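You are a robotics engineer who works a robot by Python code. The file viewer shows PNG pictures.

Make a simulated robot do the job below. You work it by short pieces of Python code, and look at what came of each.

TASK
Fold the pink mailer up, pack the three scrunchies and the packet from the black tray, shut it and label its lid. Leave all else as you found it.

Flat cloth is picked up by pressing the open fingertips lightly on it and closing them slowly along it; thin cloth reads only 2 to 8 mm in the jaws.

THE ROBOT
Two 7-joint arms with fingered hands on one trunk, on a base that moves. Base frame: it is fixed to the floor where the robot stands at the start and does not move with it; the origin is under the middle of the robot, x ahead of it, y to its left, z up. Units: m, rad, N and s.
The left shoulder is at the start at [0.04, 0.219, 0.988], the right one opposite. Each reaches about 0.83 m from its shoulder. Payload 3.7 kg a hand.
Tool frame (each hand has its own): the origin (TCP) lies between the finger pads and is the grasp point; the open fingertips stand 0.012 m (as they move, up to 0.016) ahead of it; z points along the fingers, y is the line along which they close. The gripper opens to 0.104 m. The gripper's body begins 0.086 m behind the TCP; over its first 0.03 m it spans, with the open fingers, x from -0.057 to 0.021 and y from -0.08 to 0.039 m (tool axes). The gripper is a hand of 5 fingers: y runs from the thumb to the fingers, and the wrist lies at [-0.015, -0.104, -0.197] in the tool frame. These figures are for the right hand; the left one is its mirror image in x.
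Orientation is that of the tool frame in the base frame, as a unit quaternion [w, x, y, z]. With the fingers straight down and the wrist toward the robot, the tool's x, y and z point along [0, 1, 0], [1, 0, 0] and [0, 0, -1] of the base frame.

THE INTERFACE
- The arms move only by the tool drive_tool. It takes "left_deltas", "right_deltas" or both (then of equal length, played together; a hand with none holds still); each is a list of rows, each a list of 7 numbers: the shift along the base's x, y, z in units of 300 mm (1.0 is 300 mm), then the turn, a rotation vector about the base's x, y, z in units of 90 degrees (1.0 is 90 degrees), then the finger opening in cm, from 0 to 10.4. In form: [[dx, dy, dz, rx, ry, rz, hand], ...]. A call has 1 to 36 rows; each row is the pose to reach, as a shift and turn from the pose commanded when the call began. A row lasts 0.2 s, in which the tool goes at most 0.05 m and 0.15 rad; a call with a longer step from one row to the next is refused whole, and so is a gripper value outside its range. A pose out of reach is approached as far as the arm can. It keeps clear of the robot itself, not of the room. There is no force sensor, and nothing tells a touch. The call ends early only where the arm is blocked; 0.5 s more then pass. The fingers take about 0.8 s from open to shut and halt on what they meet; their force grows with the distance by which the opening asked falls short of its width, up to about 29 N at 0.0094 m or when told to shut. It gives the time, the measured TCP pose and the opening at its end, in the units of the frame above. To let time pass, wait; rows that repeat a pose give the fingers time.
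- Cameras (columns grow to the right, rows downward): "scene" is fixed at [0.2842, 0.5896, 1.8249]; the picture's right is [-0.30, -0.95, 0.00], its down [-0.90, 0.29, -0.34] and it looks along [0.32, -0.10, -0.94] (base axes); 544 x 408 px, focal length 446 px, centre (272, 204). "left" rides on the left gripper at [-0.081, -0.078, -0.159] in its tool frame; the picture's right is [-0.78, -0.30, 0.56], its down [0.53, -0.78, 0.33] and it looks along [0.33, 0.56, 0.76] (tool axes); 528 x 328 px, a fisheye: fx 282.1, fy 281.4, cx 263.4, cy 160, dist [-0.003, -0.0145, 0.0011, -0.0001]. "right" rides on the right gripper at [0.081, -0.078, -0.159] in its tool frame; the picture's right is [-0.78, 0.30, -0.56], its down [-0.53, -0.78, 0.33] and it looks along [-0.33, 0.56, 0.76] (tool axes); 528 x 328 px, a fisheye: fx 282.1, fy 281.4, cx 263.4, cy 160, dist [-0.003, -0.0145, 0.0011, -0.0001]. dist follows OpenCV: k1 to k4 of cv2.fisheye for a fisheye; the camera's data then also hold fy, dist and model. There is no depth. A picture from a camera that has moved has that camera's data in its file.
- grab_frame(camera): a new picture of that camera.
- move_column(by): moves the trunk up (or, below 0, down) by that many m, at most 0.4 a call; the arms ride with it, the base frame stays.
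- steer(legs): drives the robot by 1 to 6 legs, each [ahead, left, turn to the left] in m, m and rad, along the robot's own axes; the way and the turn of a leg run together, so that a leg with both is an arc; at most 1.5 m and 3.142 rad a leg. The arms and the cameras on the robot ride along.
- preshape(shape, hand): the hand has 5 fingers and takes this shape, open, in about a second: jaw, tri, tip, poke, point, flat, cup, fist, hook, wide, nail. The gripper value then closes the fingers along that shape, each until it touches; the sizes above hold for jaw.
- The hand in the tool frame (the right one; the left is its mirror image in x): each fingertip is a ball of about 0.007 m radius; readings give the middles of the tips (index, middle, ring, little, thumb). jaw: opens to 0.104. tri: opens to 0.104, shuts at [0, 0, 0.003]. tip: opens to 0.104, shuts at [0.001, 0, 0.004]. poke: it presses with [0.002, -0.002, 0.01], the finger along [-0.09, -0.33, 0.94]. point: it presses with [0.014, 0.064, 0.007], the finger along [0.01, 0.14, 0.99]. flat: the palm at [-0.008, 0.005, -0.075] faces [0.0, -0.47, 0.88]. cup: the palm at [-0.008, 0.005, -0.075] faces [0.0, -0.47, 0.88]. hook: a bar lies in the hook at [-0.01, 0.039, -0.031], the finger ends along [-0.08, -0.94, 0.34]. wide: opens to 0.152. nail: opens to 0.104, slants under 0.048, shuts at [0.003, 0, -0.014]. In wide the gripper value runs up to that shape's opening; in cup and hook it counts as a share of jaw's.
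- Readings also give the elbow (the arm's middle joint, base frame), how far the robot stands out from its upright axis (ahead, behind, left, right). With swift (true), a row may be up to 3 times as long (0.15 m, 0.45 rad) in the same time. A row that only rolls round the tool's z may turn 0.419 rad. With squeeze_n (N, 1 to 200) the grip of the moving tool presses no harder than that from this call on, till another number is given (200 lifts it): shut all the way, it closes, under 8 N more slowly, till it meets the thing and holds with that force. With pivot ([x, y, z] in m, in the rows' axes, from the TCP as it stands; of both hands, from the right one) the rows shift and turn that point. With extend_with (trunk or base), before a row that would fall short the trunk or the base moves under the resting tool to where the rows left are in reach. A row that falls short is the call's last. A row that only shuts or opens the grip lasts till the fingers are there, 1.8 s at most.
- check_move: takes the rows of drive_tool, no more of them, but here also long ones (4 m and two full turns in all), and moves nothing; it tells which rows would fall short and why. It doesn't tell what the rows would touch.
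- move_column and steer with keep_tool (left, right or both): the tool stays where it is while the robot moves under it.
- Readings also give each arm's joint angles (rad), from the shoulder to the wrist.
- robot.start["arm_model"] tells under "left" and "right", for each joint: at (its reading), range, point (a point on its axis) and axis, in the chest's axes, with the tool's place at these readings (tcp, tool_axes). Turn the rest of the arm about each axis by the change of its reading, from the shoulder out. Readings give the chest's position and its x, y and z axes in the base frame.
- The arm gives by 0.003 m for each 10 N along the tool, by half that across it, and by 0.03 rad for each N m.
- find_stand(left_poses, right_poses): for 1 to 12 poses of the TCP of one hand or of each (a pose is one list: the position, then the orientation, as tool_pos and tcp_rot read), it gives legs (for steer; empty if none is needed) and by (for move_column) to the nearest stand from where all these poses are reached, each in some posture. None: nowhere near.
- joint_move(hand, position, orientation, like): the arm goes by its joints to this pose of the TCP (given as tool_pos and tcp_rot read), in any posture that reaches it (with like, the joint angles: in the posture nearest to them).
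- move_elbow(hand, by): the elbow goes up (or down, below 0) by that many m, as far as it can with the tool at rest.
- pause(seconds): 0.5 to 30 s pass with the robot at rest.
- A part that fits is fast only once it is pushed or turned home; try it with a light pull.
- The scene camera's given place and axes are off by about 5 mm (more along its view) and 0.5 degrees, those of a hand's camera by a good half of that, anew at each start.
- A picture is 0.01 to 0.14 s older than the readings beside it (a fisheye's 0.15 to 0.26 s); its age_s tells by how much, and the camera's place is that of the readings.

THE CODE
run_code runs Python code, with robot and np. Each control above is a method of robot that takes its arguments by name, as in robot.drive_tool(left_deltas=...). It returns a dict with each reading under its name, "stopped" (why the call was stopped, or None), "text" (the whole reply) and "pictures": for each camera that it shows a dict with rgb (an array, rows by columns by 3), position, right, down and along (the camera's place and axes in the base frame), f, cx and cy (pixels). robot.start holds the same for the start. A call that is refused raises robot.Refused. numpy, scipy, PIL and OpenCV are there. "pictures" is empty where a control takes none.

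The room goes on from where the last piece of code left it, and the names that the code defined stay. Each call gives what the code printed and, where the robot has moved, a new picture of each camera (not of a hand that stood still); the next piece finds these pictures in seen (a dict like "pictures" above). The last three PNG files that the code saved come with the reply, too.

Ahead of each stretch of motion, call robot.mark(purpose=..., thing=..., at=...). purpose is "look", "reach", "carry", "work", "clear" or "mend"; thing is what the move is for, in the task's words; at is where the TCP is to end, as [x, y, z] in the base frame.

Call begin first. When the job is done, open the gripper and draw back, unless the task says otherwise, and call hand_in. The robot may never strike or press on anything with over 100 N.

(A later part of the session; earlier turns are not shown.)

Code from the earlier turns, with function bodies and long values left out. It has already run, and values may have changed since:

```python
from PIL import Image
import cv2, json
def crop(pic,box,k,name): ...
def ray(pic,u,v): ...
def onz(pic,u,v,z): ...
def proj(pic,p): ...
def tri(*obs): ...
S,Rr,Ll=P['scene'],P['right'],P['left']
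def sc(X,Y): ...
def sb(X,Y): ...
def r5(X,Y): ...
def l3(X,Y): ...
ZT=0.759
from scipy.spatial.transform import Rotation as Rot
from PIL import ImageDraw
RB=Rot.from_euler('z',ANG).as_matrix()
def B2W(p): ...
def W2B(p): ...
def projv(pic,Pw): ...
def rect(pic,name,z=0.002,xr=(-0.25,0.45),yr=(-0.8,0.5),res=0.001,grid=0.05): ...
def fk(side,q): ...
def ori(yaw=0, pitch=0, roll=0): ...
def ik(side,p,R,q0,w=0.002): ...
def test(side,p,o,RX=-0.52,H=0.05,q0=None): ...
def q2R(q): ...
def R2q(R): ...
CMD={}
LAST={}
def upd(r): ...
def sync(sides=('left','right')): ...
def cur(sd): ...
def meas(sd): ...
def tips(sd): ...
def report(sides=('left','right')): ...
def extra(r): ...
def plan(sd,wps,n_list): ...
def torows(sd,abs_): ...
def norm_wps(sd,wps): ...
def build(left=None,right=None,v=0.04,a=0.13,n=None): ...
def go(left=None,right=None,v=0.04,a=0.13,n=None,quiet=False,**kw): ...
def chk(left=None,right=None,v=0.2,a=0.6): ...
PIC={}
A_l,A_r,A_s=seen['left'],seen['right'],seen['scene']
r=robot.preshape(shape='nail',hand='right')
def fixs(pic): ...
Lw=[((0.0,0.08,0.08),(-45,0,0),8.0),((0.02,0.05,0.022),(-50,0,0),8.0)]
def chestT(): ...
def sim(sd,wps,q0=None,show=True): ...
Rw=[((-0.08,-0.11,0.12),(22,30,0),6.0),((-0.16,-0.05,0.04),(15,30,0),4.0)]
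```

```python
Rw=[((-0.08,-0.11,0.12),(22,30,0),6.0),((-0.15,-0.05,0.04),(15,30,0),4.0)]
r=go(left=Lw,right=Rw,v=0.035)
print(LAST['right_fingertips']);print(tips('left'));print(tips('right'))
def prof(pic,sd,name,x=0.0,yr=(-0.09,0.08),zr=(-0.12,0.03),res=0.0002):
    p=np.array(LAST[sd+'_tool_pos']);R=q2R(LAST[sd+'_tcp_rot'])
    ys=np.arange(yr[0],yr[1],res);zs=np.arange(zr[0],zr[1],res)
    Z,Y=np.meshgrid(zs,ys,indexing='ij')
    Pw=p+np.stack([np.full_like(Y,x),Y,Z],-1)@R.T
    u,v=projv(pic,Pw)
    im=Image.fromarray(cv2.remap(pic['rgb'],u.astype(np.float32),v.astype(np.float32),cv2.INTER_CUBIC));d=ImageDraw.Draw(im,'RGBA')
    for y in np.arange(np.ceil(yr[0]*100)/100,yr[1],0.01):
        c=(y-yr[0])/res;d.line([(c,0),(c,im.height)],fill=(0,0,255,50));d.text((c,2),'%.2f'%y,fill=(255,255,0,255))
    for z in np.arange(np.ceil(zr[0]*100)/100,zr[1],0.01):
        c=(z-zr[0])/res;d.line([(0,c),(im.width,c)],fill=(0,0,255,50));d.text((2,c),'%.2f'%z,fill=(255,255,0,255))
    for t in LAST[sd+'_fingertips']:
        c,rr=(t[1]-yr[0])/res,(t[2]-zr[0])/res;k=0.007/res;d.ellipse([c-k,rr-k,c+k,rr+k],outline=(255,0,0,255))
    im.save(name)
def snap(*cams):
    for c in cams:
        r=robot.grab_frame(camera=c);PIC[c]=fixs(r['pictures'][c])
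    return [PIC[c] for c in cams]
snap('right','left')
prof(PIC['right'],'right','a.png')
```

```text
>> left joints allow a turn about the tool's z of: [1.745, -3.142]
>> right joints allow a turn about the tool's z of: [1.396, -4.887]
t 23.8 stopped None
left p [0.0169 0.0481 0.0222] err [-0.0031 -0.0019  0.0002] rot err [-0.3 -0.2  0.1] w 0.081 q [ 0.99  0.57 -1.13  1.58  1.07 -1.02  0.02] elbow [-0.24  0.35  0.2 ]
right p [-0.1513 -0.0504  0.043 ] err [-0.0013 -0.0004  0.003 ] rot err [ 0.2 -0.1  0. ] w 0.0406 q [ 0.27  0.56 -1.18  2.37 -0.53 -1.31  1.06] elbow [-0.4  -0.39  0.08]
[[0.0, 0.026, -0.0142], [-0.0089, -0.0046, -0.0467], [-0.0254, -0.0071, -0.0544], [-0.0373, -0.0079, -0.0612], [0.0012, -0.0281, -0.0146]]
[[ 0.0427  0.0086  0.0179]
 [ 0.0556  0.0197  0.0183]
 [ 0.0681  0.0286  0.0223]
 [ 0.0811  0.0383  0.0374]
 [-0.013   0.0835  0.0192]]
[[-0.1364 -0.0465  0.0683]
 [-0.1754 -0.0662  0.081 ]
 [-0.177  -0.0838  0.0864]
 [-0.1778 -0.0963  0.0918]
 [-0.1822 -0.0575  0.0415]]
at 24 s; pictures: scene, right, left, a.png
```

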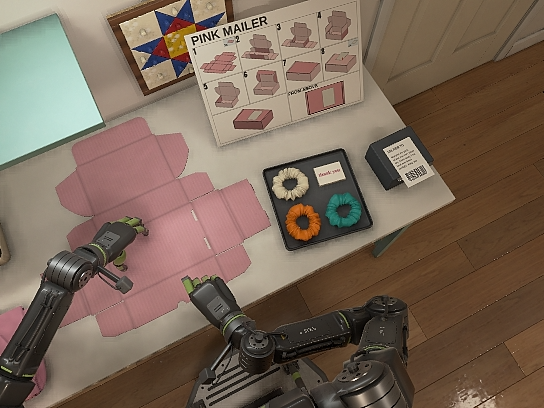

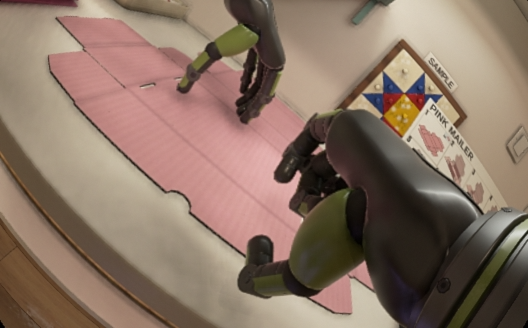

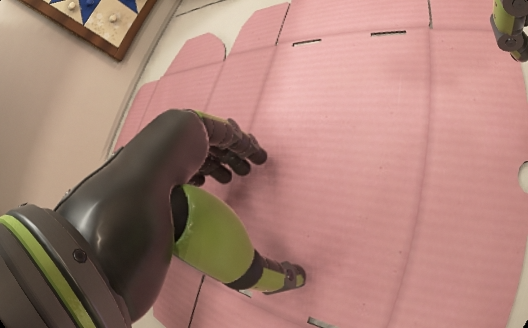

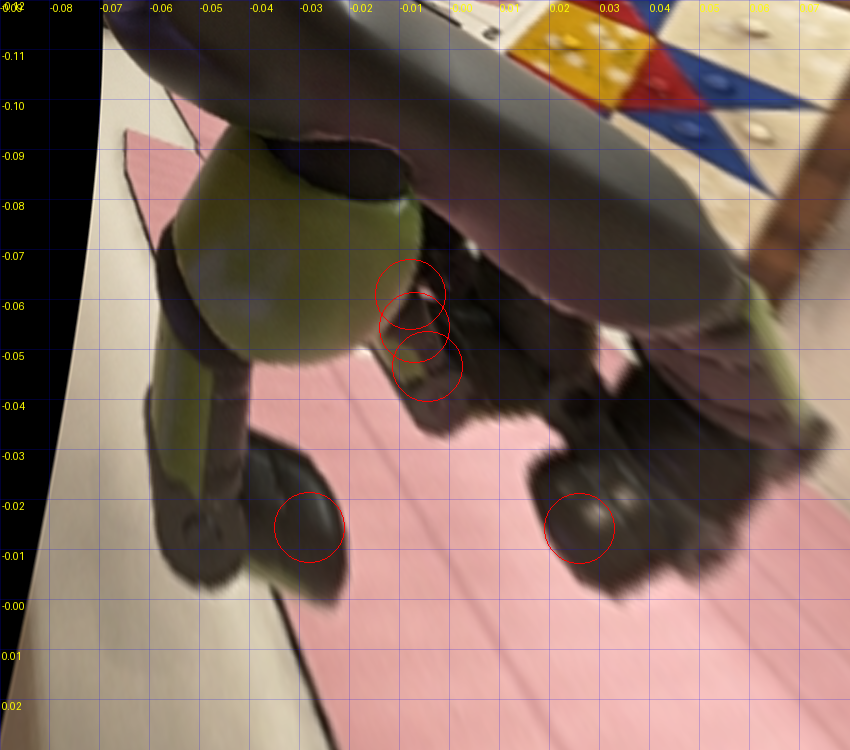

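```python
def snap(*cams):
    for c in cams:
        r=robot.grab_frame(camera=c);PIC[c]=fixs(r['pictures'][c]);upd(r)
    return [PIC[c] for c in cams]
snap('left');report();sync()
robot.mark(purpose='reach',thing='pink mailer base',at=list(map(float,B2W([0.017,0.048,0.011]))))
p,R,w=cur('left')
go(left=[((p[0],p[1],0.013),None,None)],right=[((-0.147,-0.045,0.03),(10,12,0),4.0)],v=0.01)
print(tips('left')[:,2],LAST['left_fingertips'])
```

```text
t 23.8 stopped None
left p [0.0169 0.0481 0.0222] err [-0.0031 -0.0019  0.0002] rot err [-0.3 -0.2  0.1] w 0.081 q [ 0.99  0.57 -1.13  1.58  1.07 -1.02  0.02] elbow [-0.24  0.35  0.2 ]
right p [-0.1513 -0.0504  0.043 ] err [-0.0013 -0.0004  0.003 ] rot err [ 0.2 -0.1  0. ] w 0.0406 q [ 0.27  0.56 -1.18  2.37 -0.53 -1.31  1.06] elbow [-0.4  -0.39  0.08]
>> left joints allow a turn about the tool's z of: [1.571, -2.967]
>> right joints allow a turn about the tool's z of: [0.873, -4.887]
t 24.7 stopped None
left p [0.0189 0.046  0.0152] err [ 0.002  -0.0021  0.0022] rot err [-0.1 -0.  -0. ] w 0.0806 q [ 0.98  0.56 -1.13  1.57  1.06 -1.    0.01] elbow [-0.24  0.36  0.2 ]
right p [-0.146  -0.0468  0.0291] err [ 0.001  -0.0018 -0.0009] rot err [-0.3 -0.3 -0.1] w 0.0406 q [ 0.39  0.38 -1.07  2.31 -0.17 -1.64  0.94] elbow [-0.36 -0.34  0.07]
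[0.011  0.0114 0.0153 0.0304 0.0121] [[-0.0057, 0.0468, 0.0046], [0.0113, 0.0466, 0.0042], [0.0266, 0.0479, 0.0002], [0.0428, 0.0489, -0.0149], [-0.0001, -0.0464, 0.0027]]
at 25 s; pictures: scene, right, left
```

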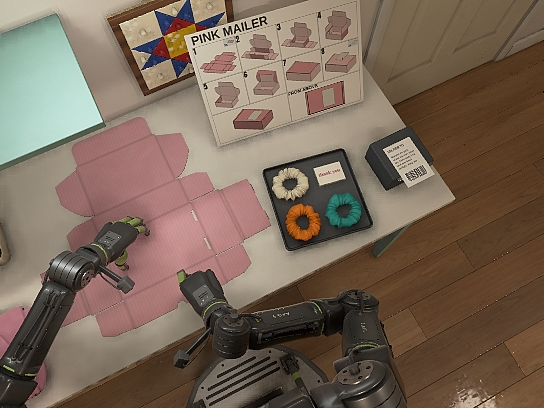

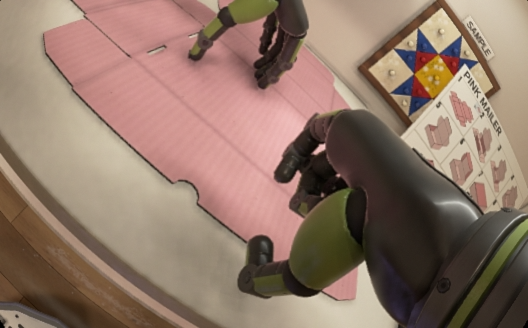

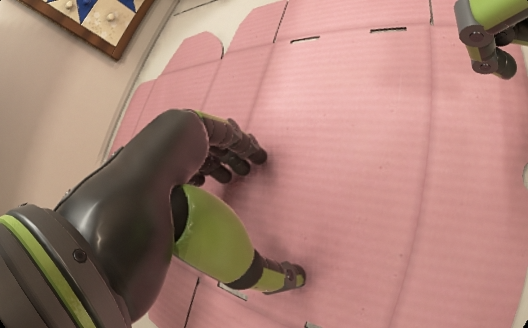

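```python
crop(seen['left'],(420,0,528,100),8,'b.png')
p,R,w=cur('left')
go(left=[((p[0],p[1],0.007),None,None)],right=[((-0.140,-0.043,0.016),None,None)],v=0.007)
print(tips('left')[:,2],LAST['left_fingertips']);print(tips('right')[[0,4]],LAST['right_fingertips'])
snap('right','left')
crop(PIC['right'],(150,130,350,328),6,'a.png')
```

```text
>> left joints allow a turn about the tool's z of: [1.571, -2.967]
>> right joints allow a turn about the tool's z of: [0.873, -4.887]
t 26.4 stopped None
left p [0.0188 0.0455 0.015 ] err [ 0.0019 -0.0026  0.008 ] rot err [-0.  -0.4  0. ] w 0.0794 q [ 0.97  0.56 -1.13  1.56  1.06 -0.99  0.01] elbow [-0.24  0.35  0.2 ]
right p [-0.1405 -0.0428  0.0154] err [-0.0005  0.0002 -0.0006] rot err [-0.3 -0.3 -0.2] w 0.0406 q [ 0.38  0.38 -1.08  2.25 -0.18 -1.58  0.95] elbow [-0.36 -0.34  0.08]
[0.0109 0.0113 0.0154 0.0306 0.0112] [[-0.0057, 0.0468, 0.0046], [0.0113, 0.0466, 0.0042], [0.0266, 0.0479, 0.0002], [0.0428, 0.0489, -0.0149], [0.0003, -0.0482, 0.0033]]
[[-0.1184 -0.0389  0.0348]
 [-0.1708 -0.0468  0.0237]] [[0.0, 0.026, -0.0142], [-0.0089, -0.0046, -0.0467], [-0.0254, -0.0071, -0.0544], [-0.0373, -0.0079, -0.0612], [0.0012, -0.0281, -0.0146]]
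at 26 s; pictures: scene, right, b.png, a.png
```

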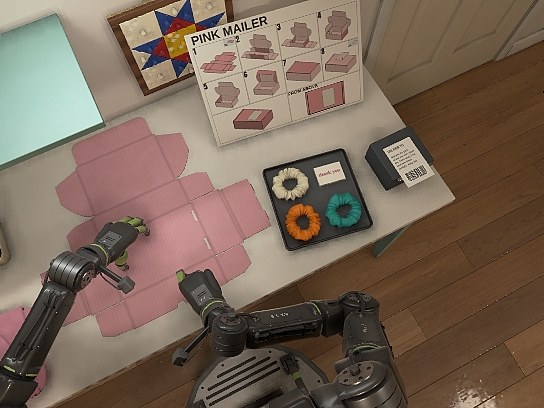

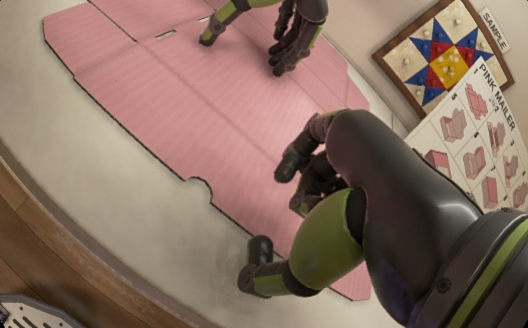

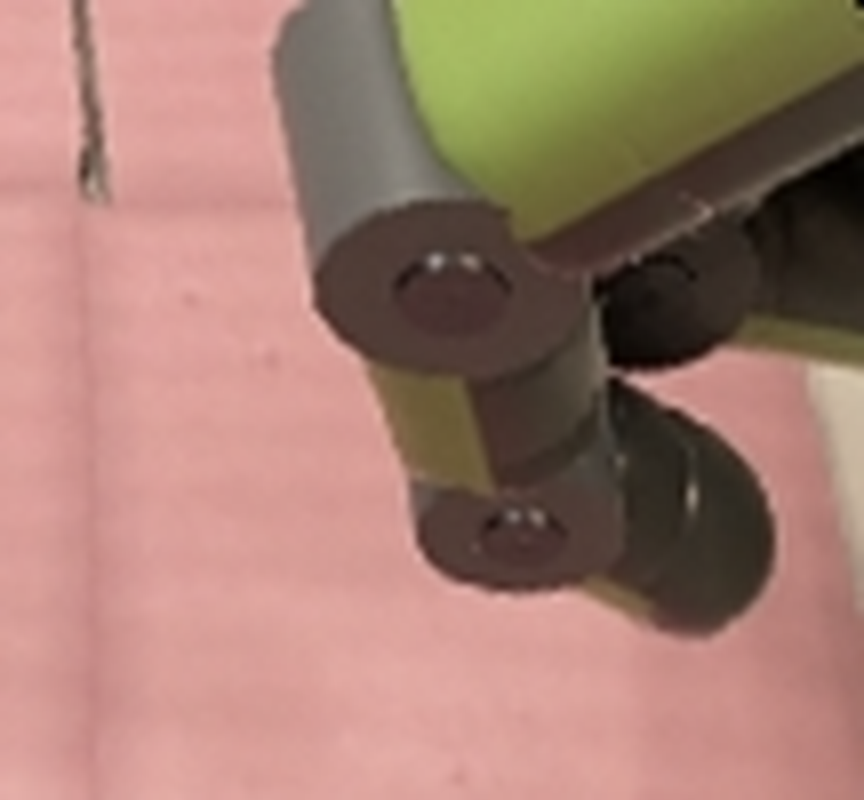

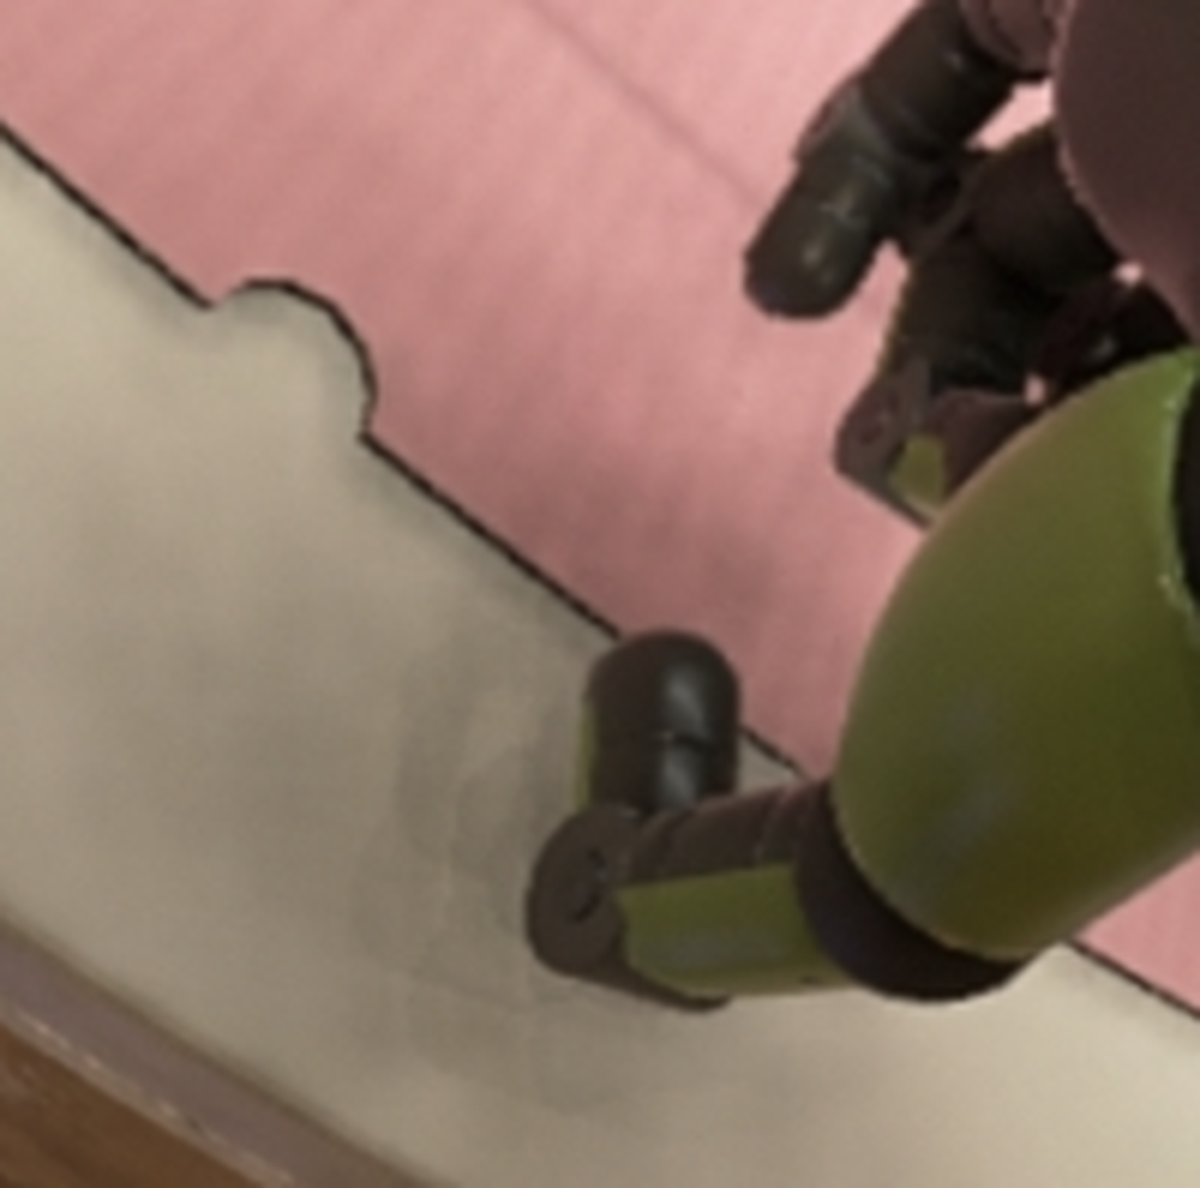

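```python
robot.mark(purpose='reach',thing='pink mailer front wall',at=list(map(float,B2W([-0.138,-0.043,0.0]))))
p,R,w=cur('left')
go(left=[((p[0],p[1],0.0105),None,None)],right=[((-0.138,-0.043,-0.001),None,None)],v=0.006)
print(tips('right')[[0,4]],LAST['right_fingertips'])
snap('right')
crop(PIC['right'],(150,130,350,328),6,'a.png')
```

```text
>> left joints allow a turn about the tool's z of: [1.571, -2.967]
>> right joints allow a turn about the tool's z of: [1.047, -4.887]
t 27.5 stopped None
left p [0.0168 0.0476 0.0153] err [-0.0001 -0.0005  0.0048] rot err [-0.2 -0.4 -0.2] w 0.0822 q [ 0.97  0.56 -1.13  1.57  1.06 -0.99  0.01] elbow [-0.24  0.35  0.2 ]
right p [-0.1374 -0.0424 -0.0001] err [0.0006 0.0006 0.0009] rot err [-0.3 -0.3 -0.1] w 0.0406 q [ 0.36  0.39 -1.08  2.22 -0.2  -1.53  0.96] elbow [-0.36 -0.34  0.07]
[[-0.1153 -0.0384  0.0193]
 [-0.1677 -0.0465  0.0082]] [[0.0, 0.026, -0.0142], [-0.0089, -0.0046, -0.0467], [-0.0254, -0.0071, -0.0544], [-0.0373, -0.0079, -0.0612], [0.0012, -0.0281, -0.0146]]
at 27 s; pictures: scene, right, a.png
```

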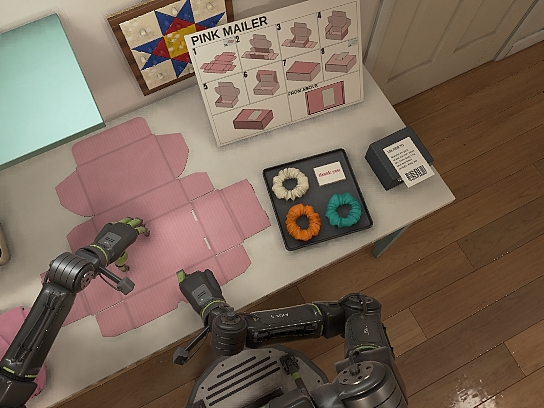

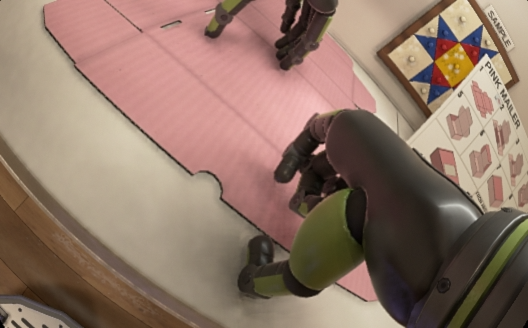

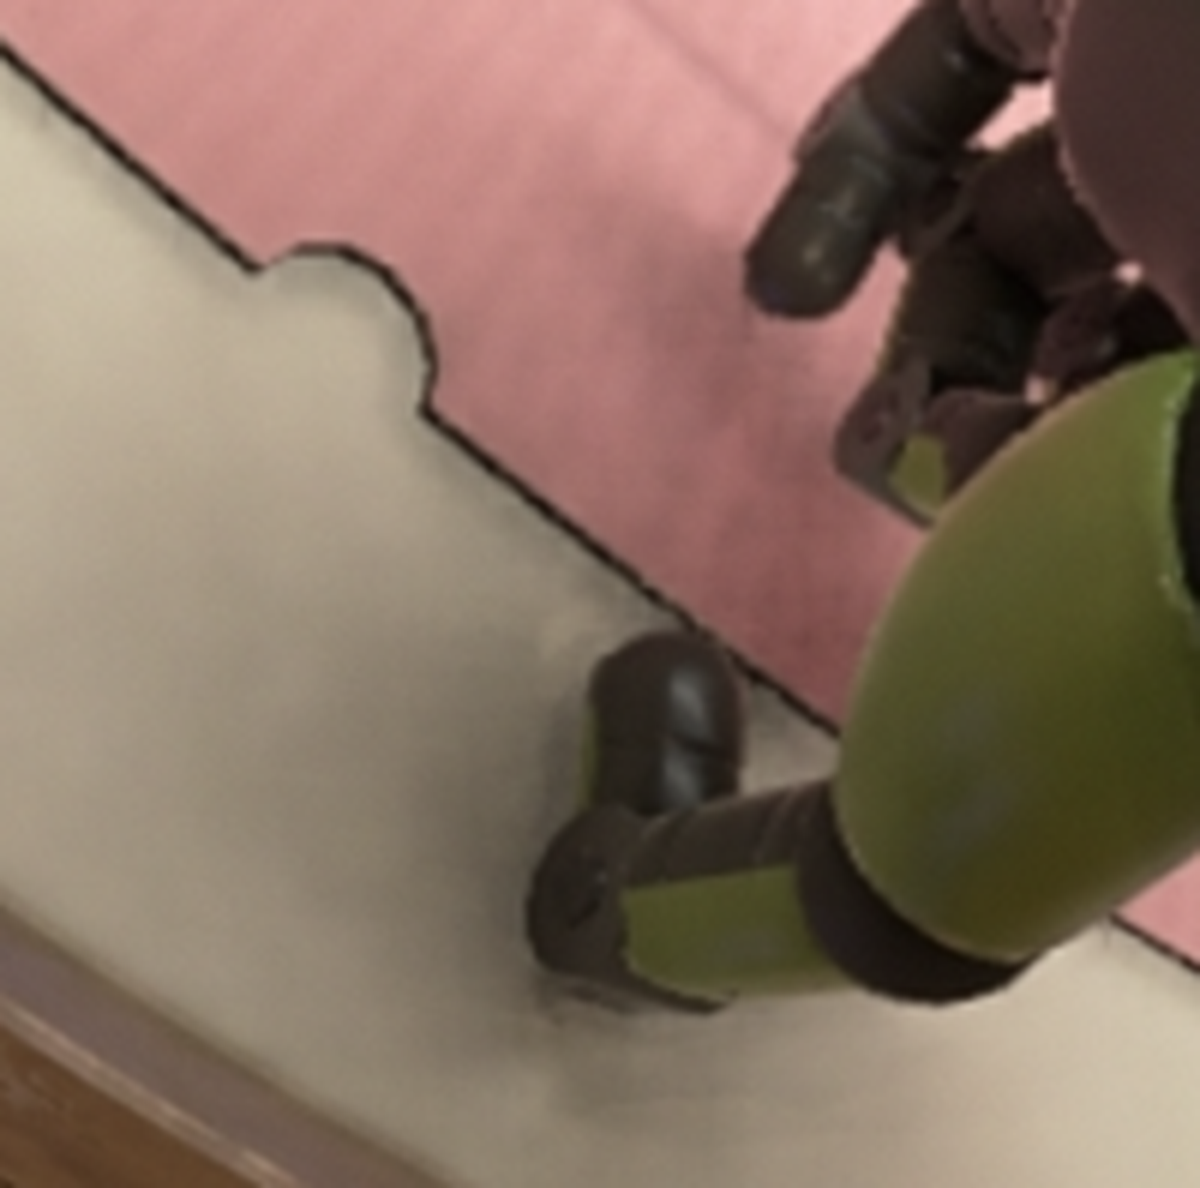

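```python
robot.mark(purpose='work',thing='pink mailer front wall',at=list(map(float,B2W([-0.12,-0.043,0.0]))))
go(right=[((-0.134,-0.043,-0.0025),None,None),((-0.120,-0.043,-0.0025),None,None)],v=0.005)
print(tips('right')[[0,4]],LAST['right_fingertips'])
snap('right','left')
crop(PIC['right'],(150,130,350,328),6,'a.png')
```

```text
>> right joints allow a turn about the tool's z of: [1.047, -4.712]
t 28.8 stopped None
right p [-0.122  -0.0437  0.0003] err [-0.002  -0.0007  0.0028] rot err [-0.2  0.1 -0. ] w 0.04 q [ 0.39  0.39 -1.05  2.17 -0.16 -1.5   0.95] elbow [-0.36 -0.34  0.08]
[[-0.0998 -0.0397  0.0195]
 [-0.1528 -0.0465  0.0084]] [[0.0, 0.026, -0.0142], [-0.0089, -0.0046, -0.0467], [-0.0254, -0.0071, -0.0544], [-0.0373, -0.0079, -0.0612], [0.0025, -0.0285, -0.0143]]
at 29 s; pictures: scene, right, left, a.png
```

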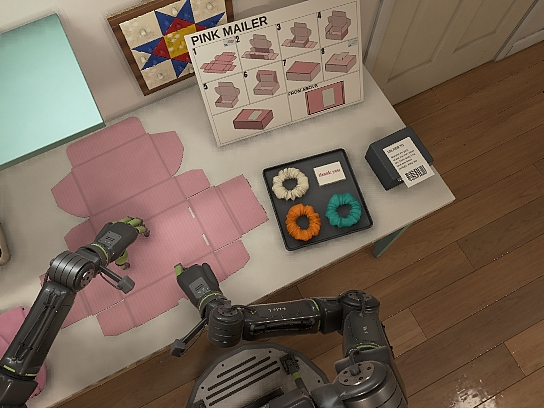

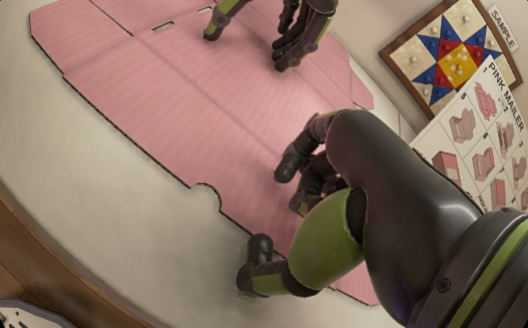

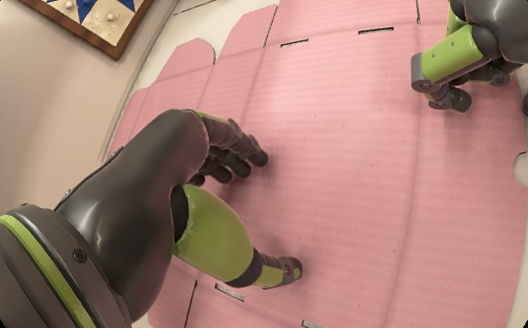

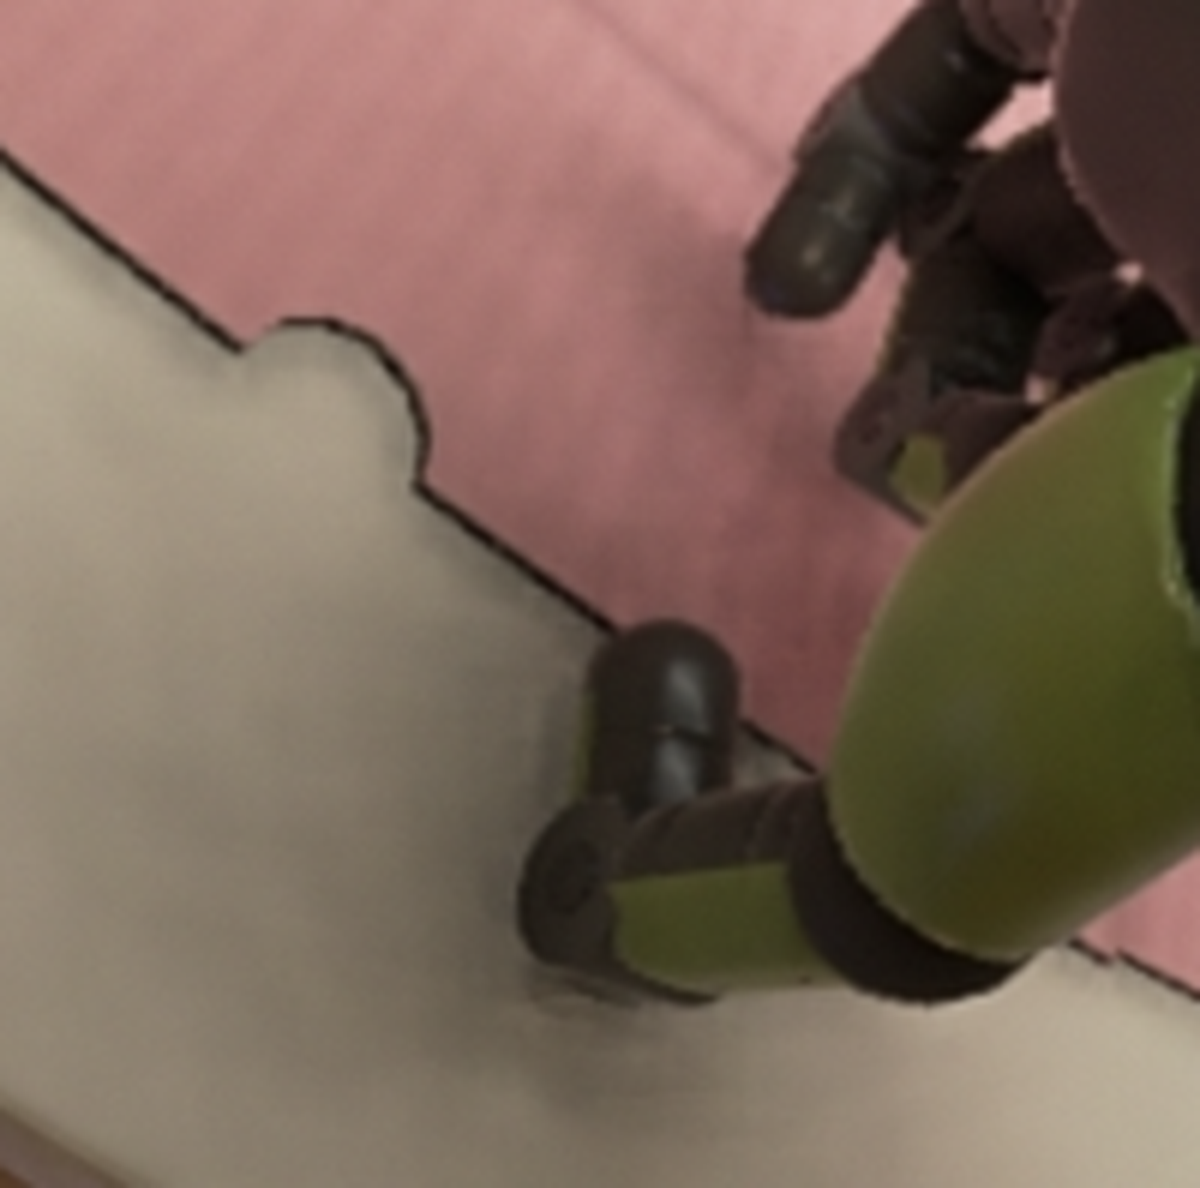

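```python
snap('scene')
rect(PIC['right'],'a.png',z=0.003,xr=(-0.2,0.0),yr=(-0.12,0.12),res=0.0002,grid=0.01)
rect(PIC['scene'],'b.png',z=0.003,xr=(-0.25,0.4),yr=(-0.35,0.35),res=0.0006)
for X,Y in [(480,535),(600,622),(760,732),(800,765),(100,235)]:
    print(W2B(onz(PIC['right'],150+X/6,130+Y/6,ZT+0.002)))
print(tips('right')[4], proj(PIC['right'],B2W(tips('right')[4])))
```

```text
[-0.1454 -0.0264  0.002 ]
[-0.1449 -0.0425  0.002 ]
[-0.1438 -0.0655  0.002 ]
[-0.1443 -0.0719  0.002 ]
[-0.1465  0.0225  0.002 ]
[-0.1528 -0.0465  0.0084] [256.7647 244.0307]
at 29 s; pictures: a.png, b.png
```

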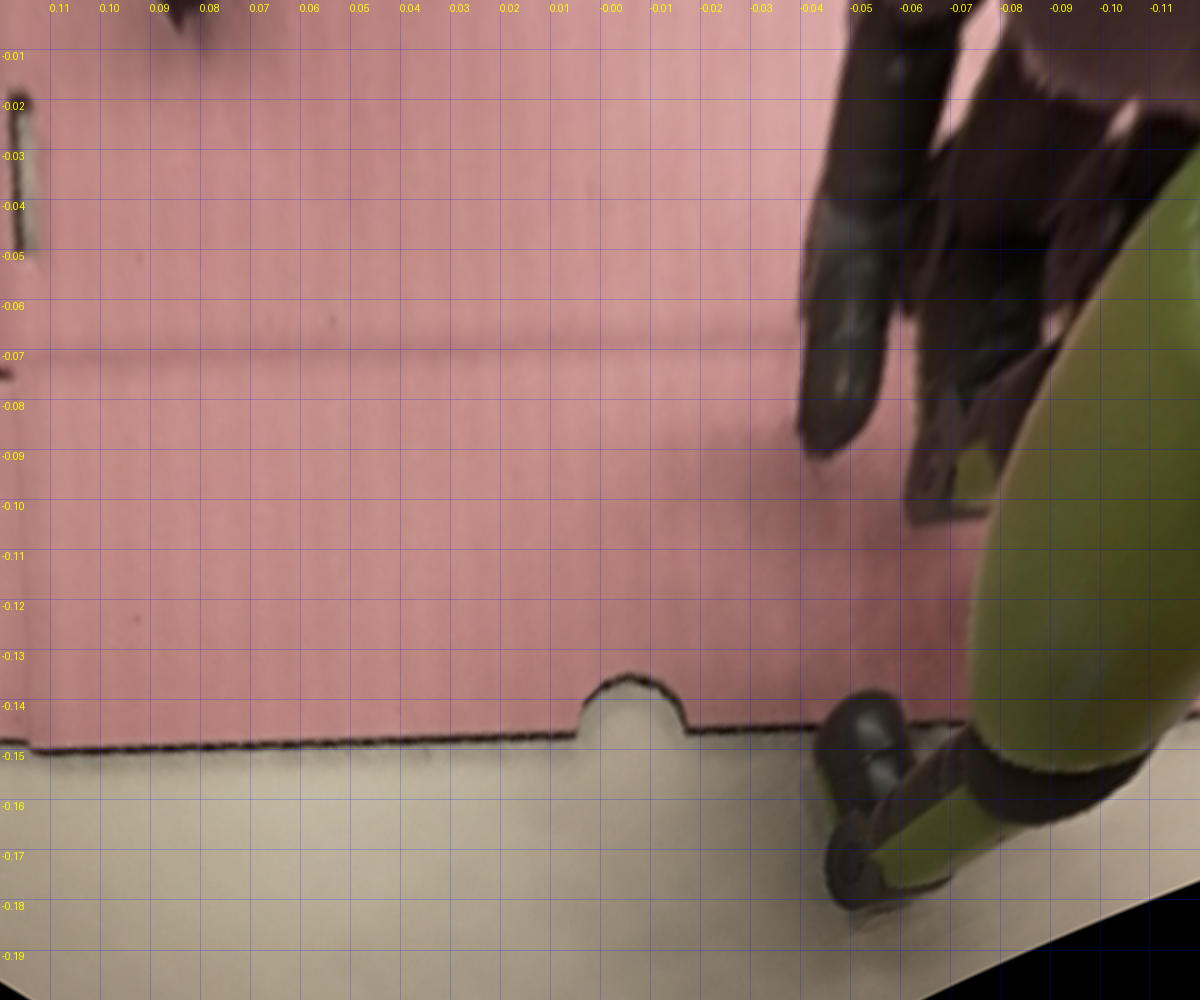

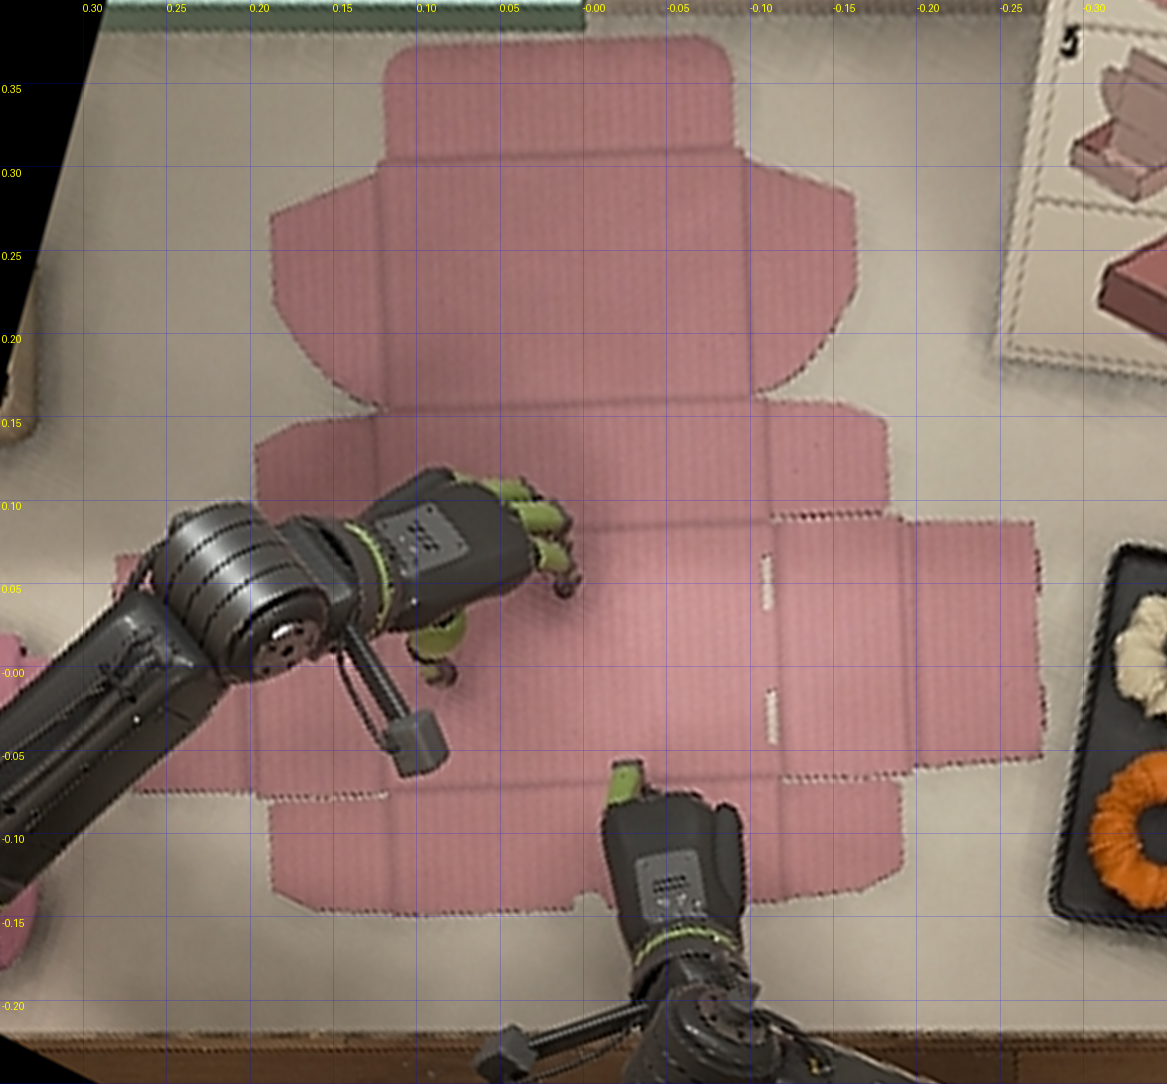

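```python
TH=np.array([0.0012,-0.0281,-0.0146])
def at_tip(tp,o,off): 
    R=ori(*o) if np.ndim(o)==1 else o
    return np.array(tp)-R@np.array(off)
p,R,w=cur('right');t0=p+R@TH;print(t0)
wps=[]
for dx,dz,pit in [(0.0015,0.001,15),(0.002,0.004,18),(0.003,0.009,21),(0.0045,0.015,24),(0.007,0.022,27)]:
    o=(10,pit,0);wps.append((at_tip(t0+[dx,0,dz],o,TH),o,None))
go(right=wps,v=0.005,n=[2]*5)
print(tips('right')[[0,4]],LAST['right_fingertips'])
snap('right','left')
crop(PIC['right'],(150,130,350,328),6,'a.png')
```

```text
[-0.1503 -0.0471  0.0059]
>> right joints allow a turn about the tool's z of: [1.222, -5.585]
t 31.2 stopped None
right p [-0.1112 -0.0427  0.0271] err [ 0.0007  0.0001 -0.0006] rot err [-0.4  0.1 -0.1] w 0.04 q [ 0.34  0.44 -1.13  2.22 -0.45 -1.36  1.05] elbow [-0.37 -0.36  0.07]
[[-0.0946 -0.0396  0.0515]
 [-0.143  -0.0457  0.027 ]] [[0.0, 0.026, -0.0142], [-0.0089, -0.0046, -0.0467], [-0.0254, -0.0071, -0.0544], [-0.0373, -0.0079, -0.0612], [0.0025, -0.0285, -0.0143]]
at 31 s; pictures: scene, right, a.png
```

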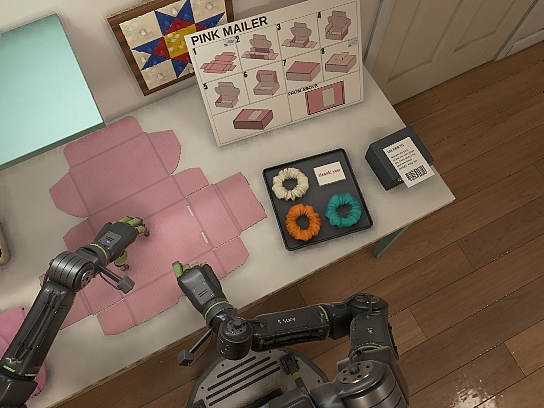

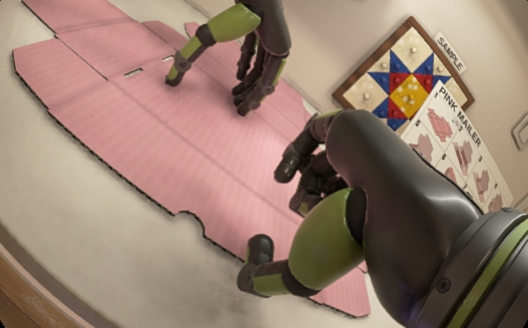

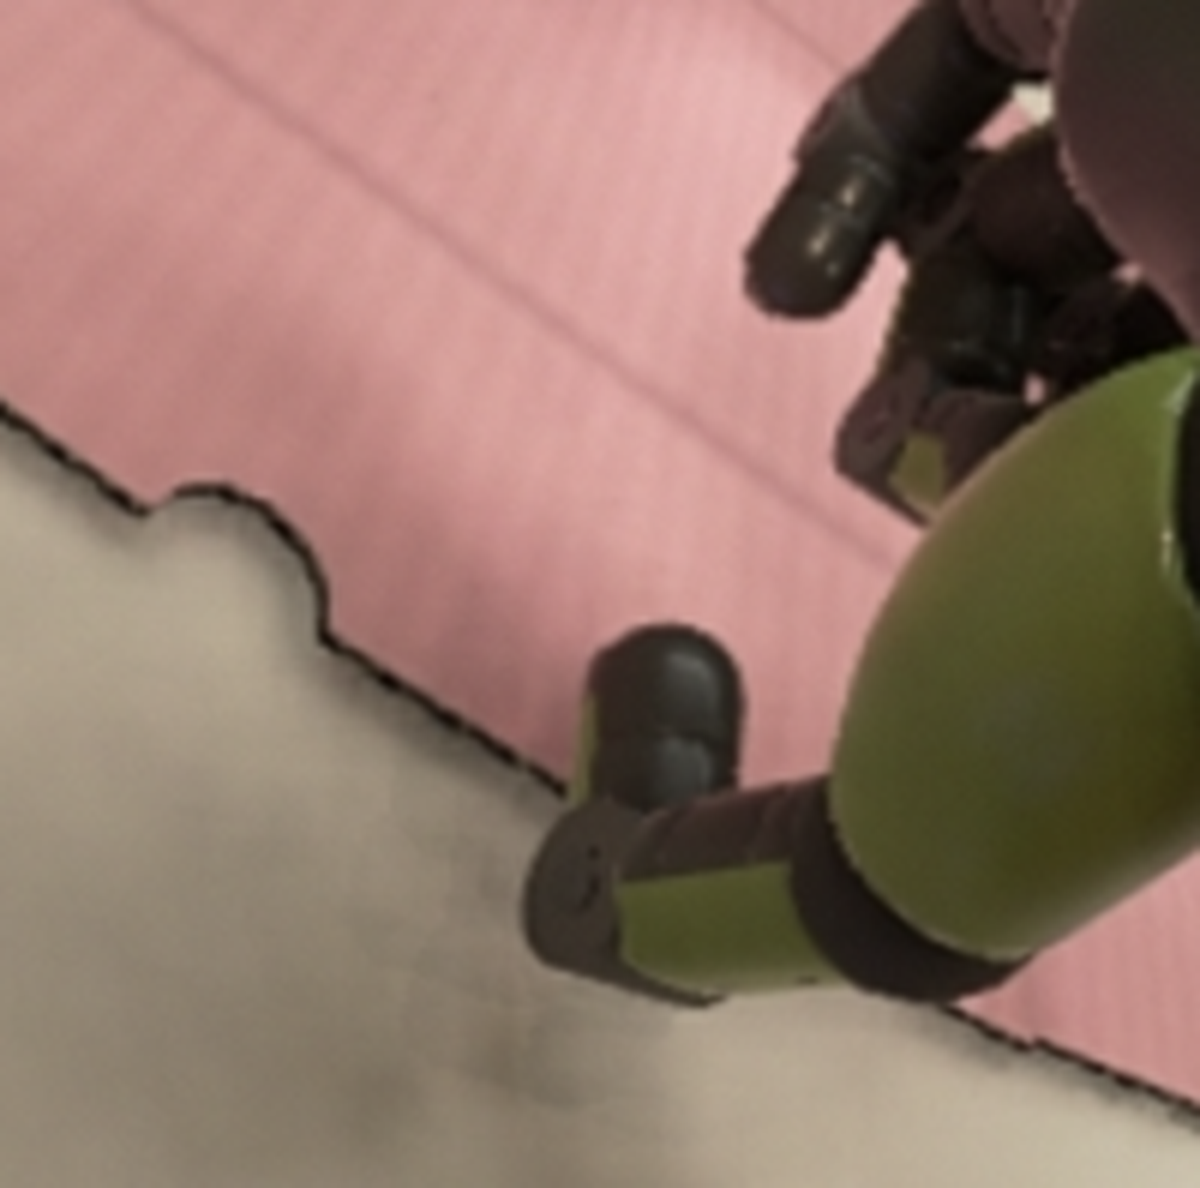

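```python
robot.mark(purpose='work',thing='pink mailer (slide it to the table edge)',at=list(map(float,B2W([-0.163,0.062,0.015]))))
pose0=np.array(LAST['robot x, y, heading'])
before={sd:(np.array(LAST[sd+'_tool_pos']),CMD[sd][0].copy()) for sd in CMD}
r=robot.steer(legs=[[-0.18,0.014,0.0]]);upd(r);extra(r);print(r['stopped'],LAST['robot x, y, heading'])
dz=before['left'][1][2]-before['left'][0][2]
sync();CMD['left'][0][2]+=dz
report();print(tips('left'))
snap('scene','right','left')
rect(PIC['scene'],'b.png',z=0.003,xr=(-0.4,0.25),yr=(-0.35,0.35),res=0.0006)
```

```text
None [-0.0541, 0.6728, 0.158]
t 33.2 stopped None
left p [-0.1536  0.0657  0.0145] err [0.    0.    0.005] rot err [0. 0. 0.] w 0.0778 q [ 0.97  0.56 -1.13  1.57  1.07 -1.    0.01] elbow [-0.41  0.37  0.2 ]
right p [-0.2818 -0.0245  0.0278] err [0. 0. 0.] rot err [0. 0. 0.] w 0.04 q [ 0.34  0.44 -1.13  2.22 -0.45 -1.36  1.05] elbow [-0.54 -0.34  0.07]
[[-0.1278  0.0262  0.0107]
 [-0.1161  0.0384  0.0107]
 [-0.1023  0.0464  0.0147]
 [-0.0894  0.0562  0.0298]
 [-0.1853  0.1019  0.0116]]
at 33 s; pictures: scene, right, left, b.png
```

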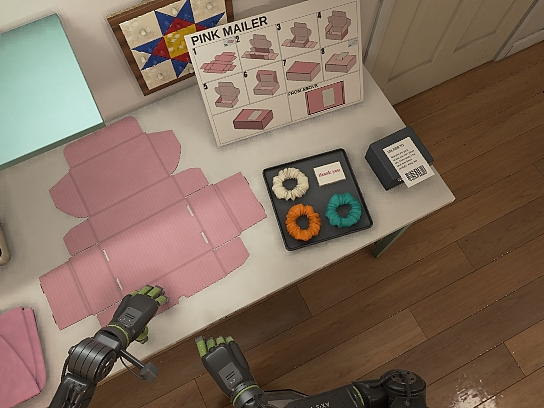

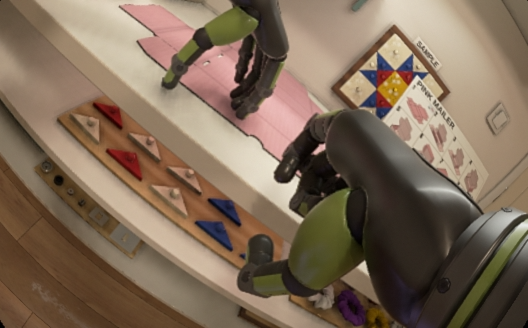

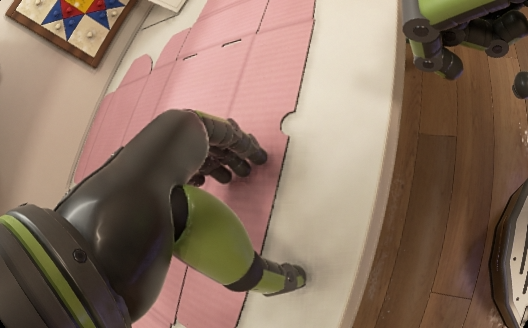

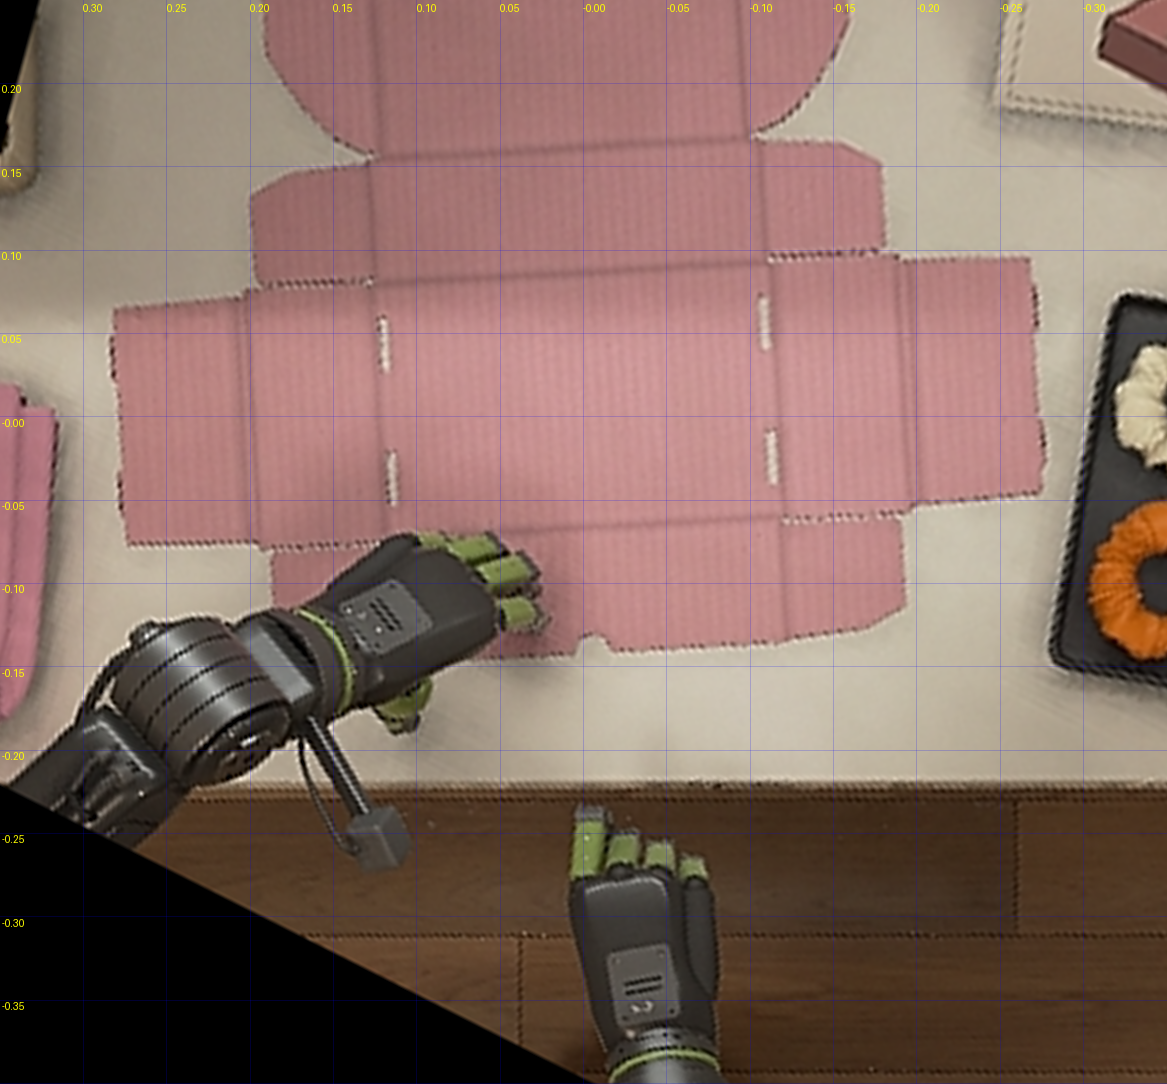

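```python
a=A_l['rgb'][100:200,190:300];b=PIC['left']['rgb'][100:200,190:300]
Image.fromarray(np.hstack([a,b])).resize((1540,700),Image.LANCZOS).save('a.png')
robot.mark(purpose='mend',thing='pink mailer base',at=list(map(float,B2W([-0.005,0.02,0.015]))))
Lw=[((-0.13,0.06,0.035),(-46,0,0),8.0),((-0.005,0.02,0.028),(-25,0,0),8.0)]
sim('left',Lw)
go(left=Lw,v=0.035)
```

```text
left [-0.13   0.06   0.035] [ 1.03  0.51 -1.12  1.5   1.06 -1.04  0.05] e 0.0 elb [-0.4   0.35  0.21] wr [-0.19  0.15  0.23]
left [-0.005  0.02   0.028] [ 1.2   0.09 -1.14  0.74  0.93 -0.91  0.18] e 0.0 elb [-0.35  0.22  0.24] wr [-0.09  0.08  0.23]
>> left joints allow a turn about the tool's z of: [0.349, -0.873]
t 34.9 stopped None
left p [-0.0028  0.0184  0.0314] err [ 0.0022 -0.0016  0.0034] rot err [ 0.4  0.1 -0. ] w 0.0797 q [ 1.2   0.07 -1.09  0.74  0.89 -0.94  0.17] elbow [-0.35  0.22  0.24]
at 35 s; pictures: scene, left, a.png
```

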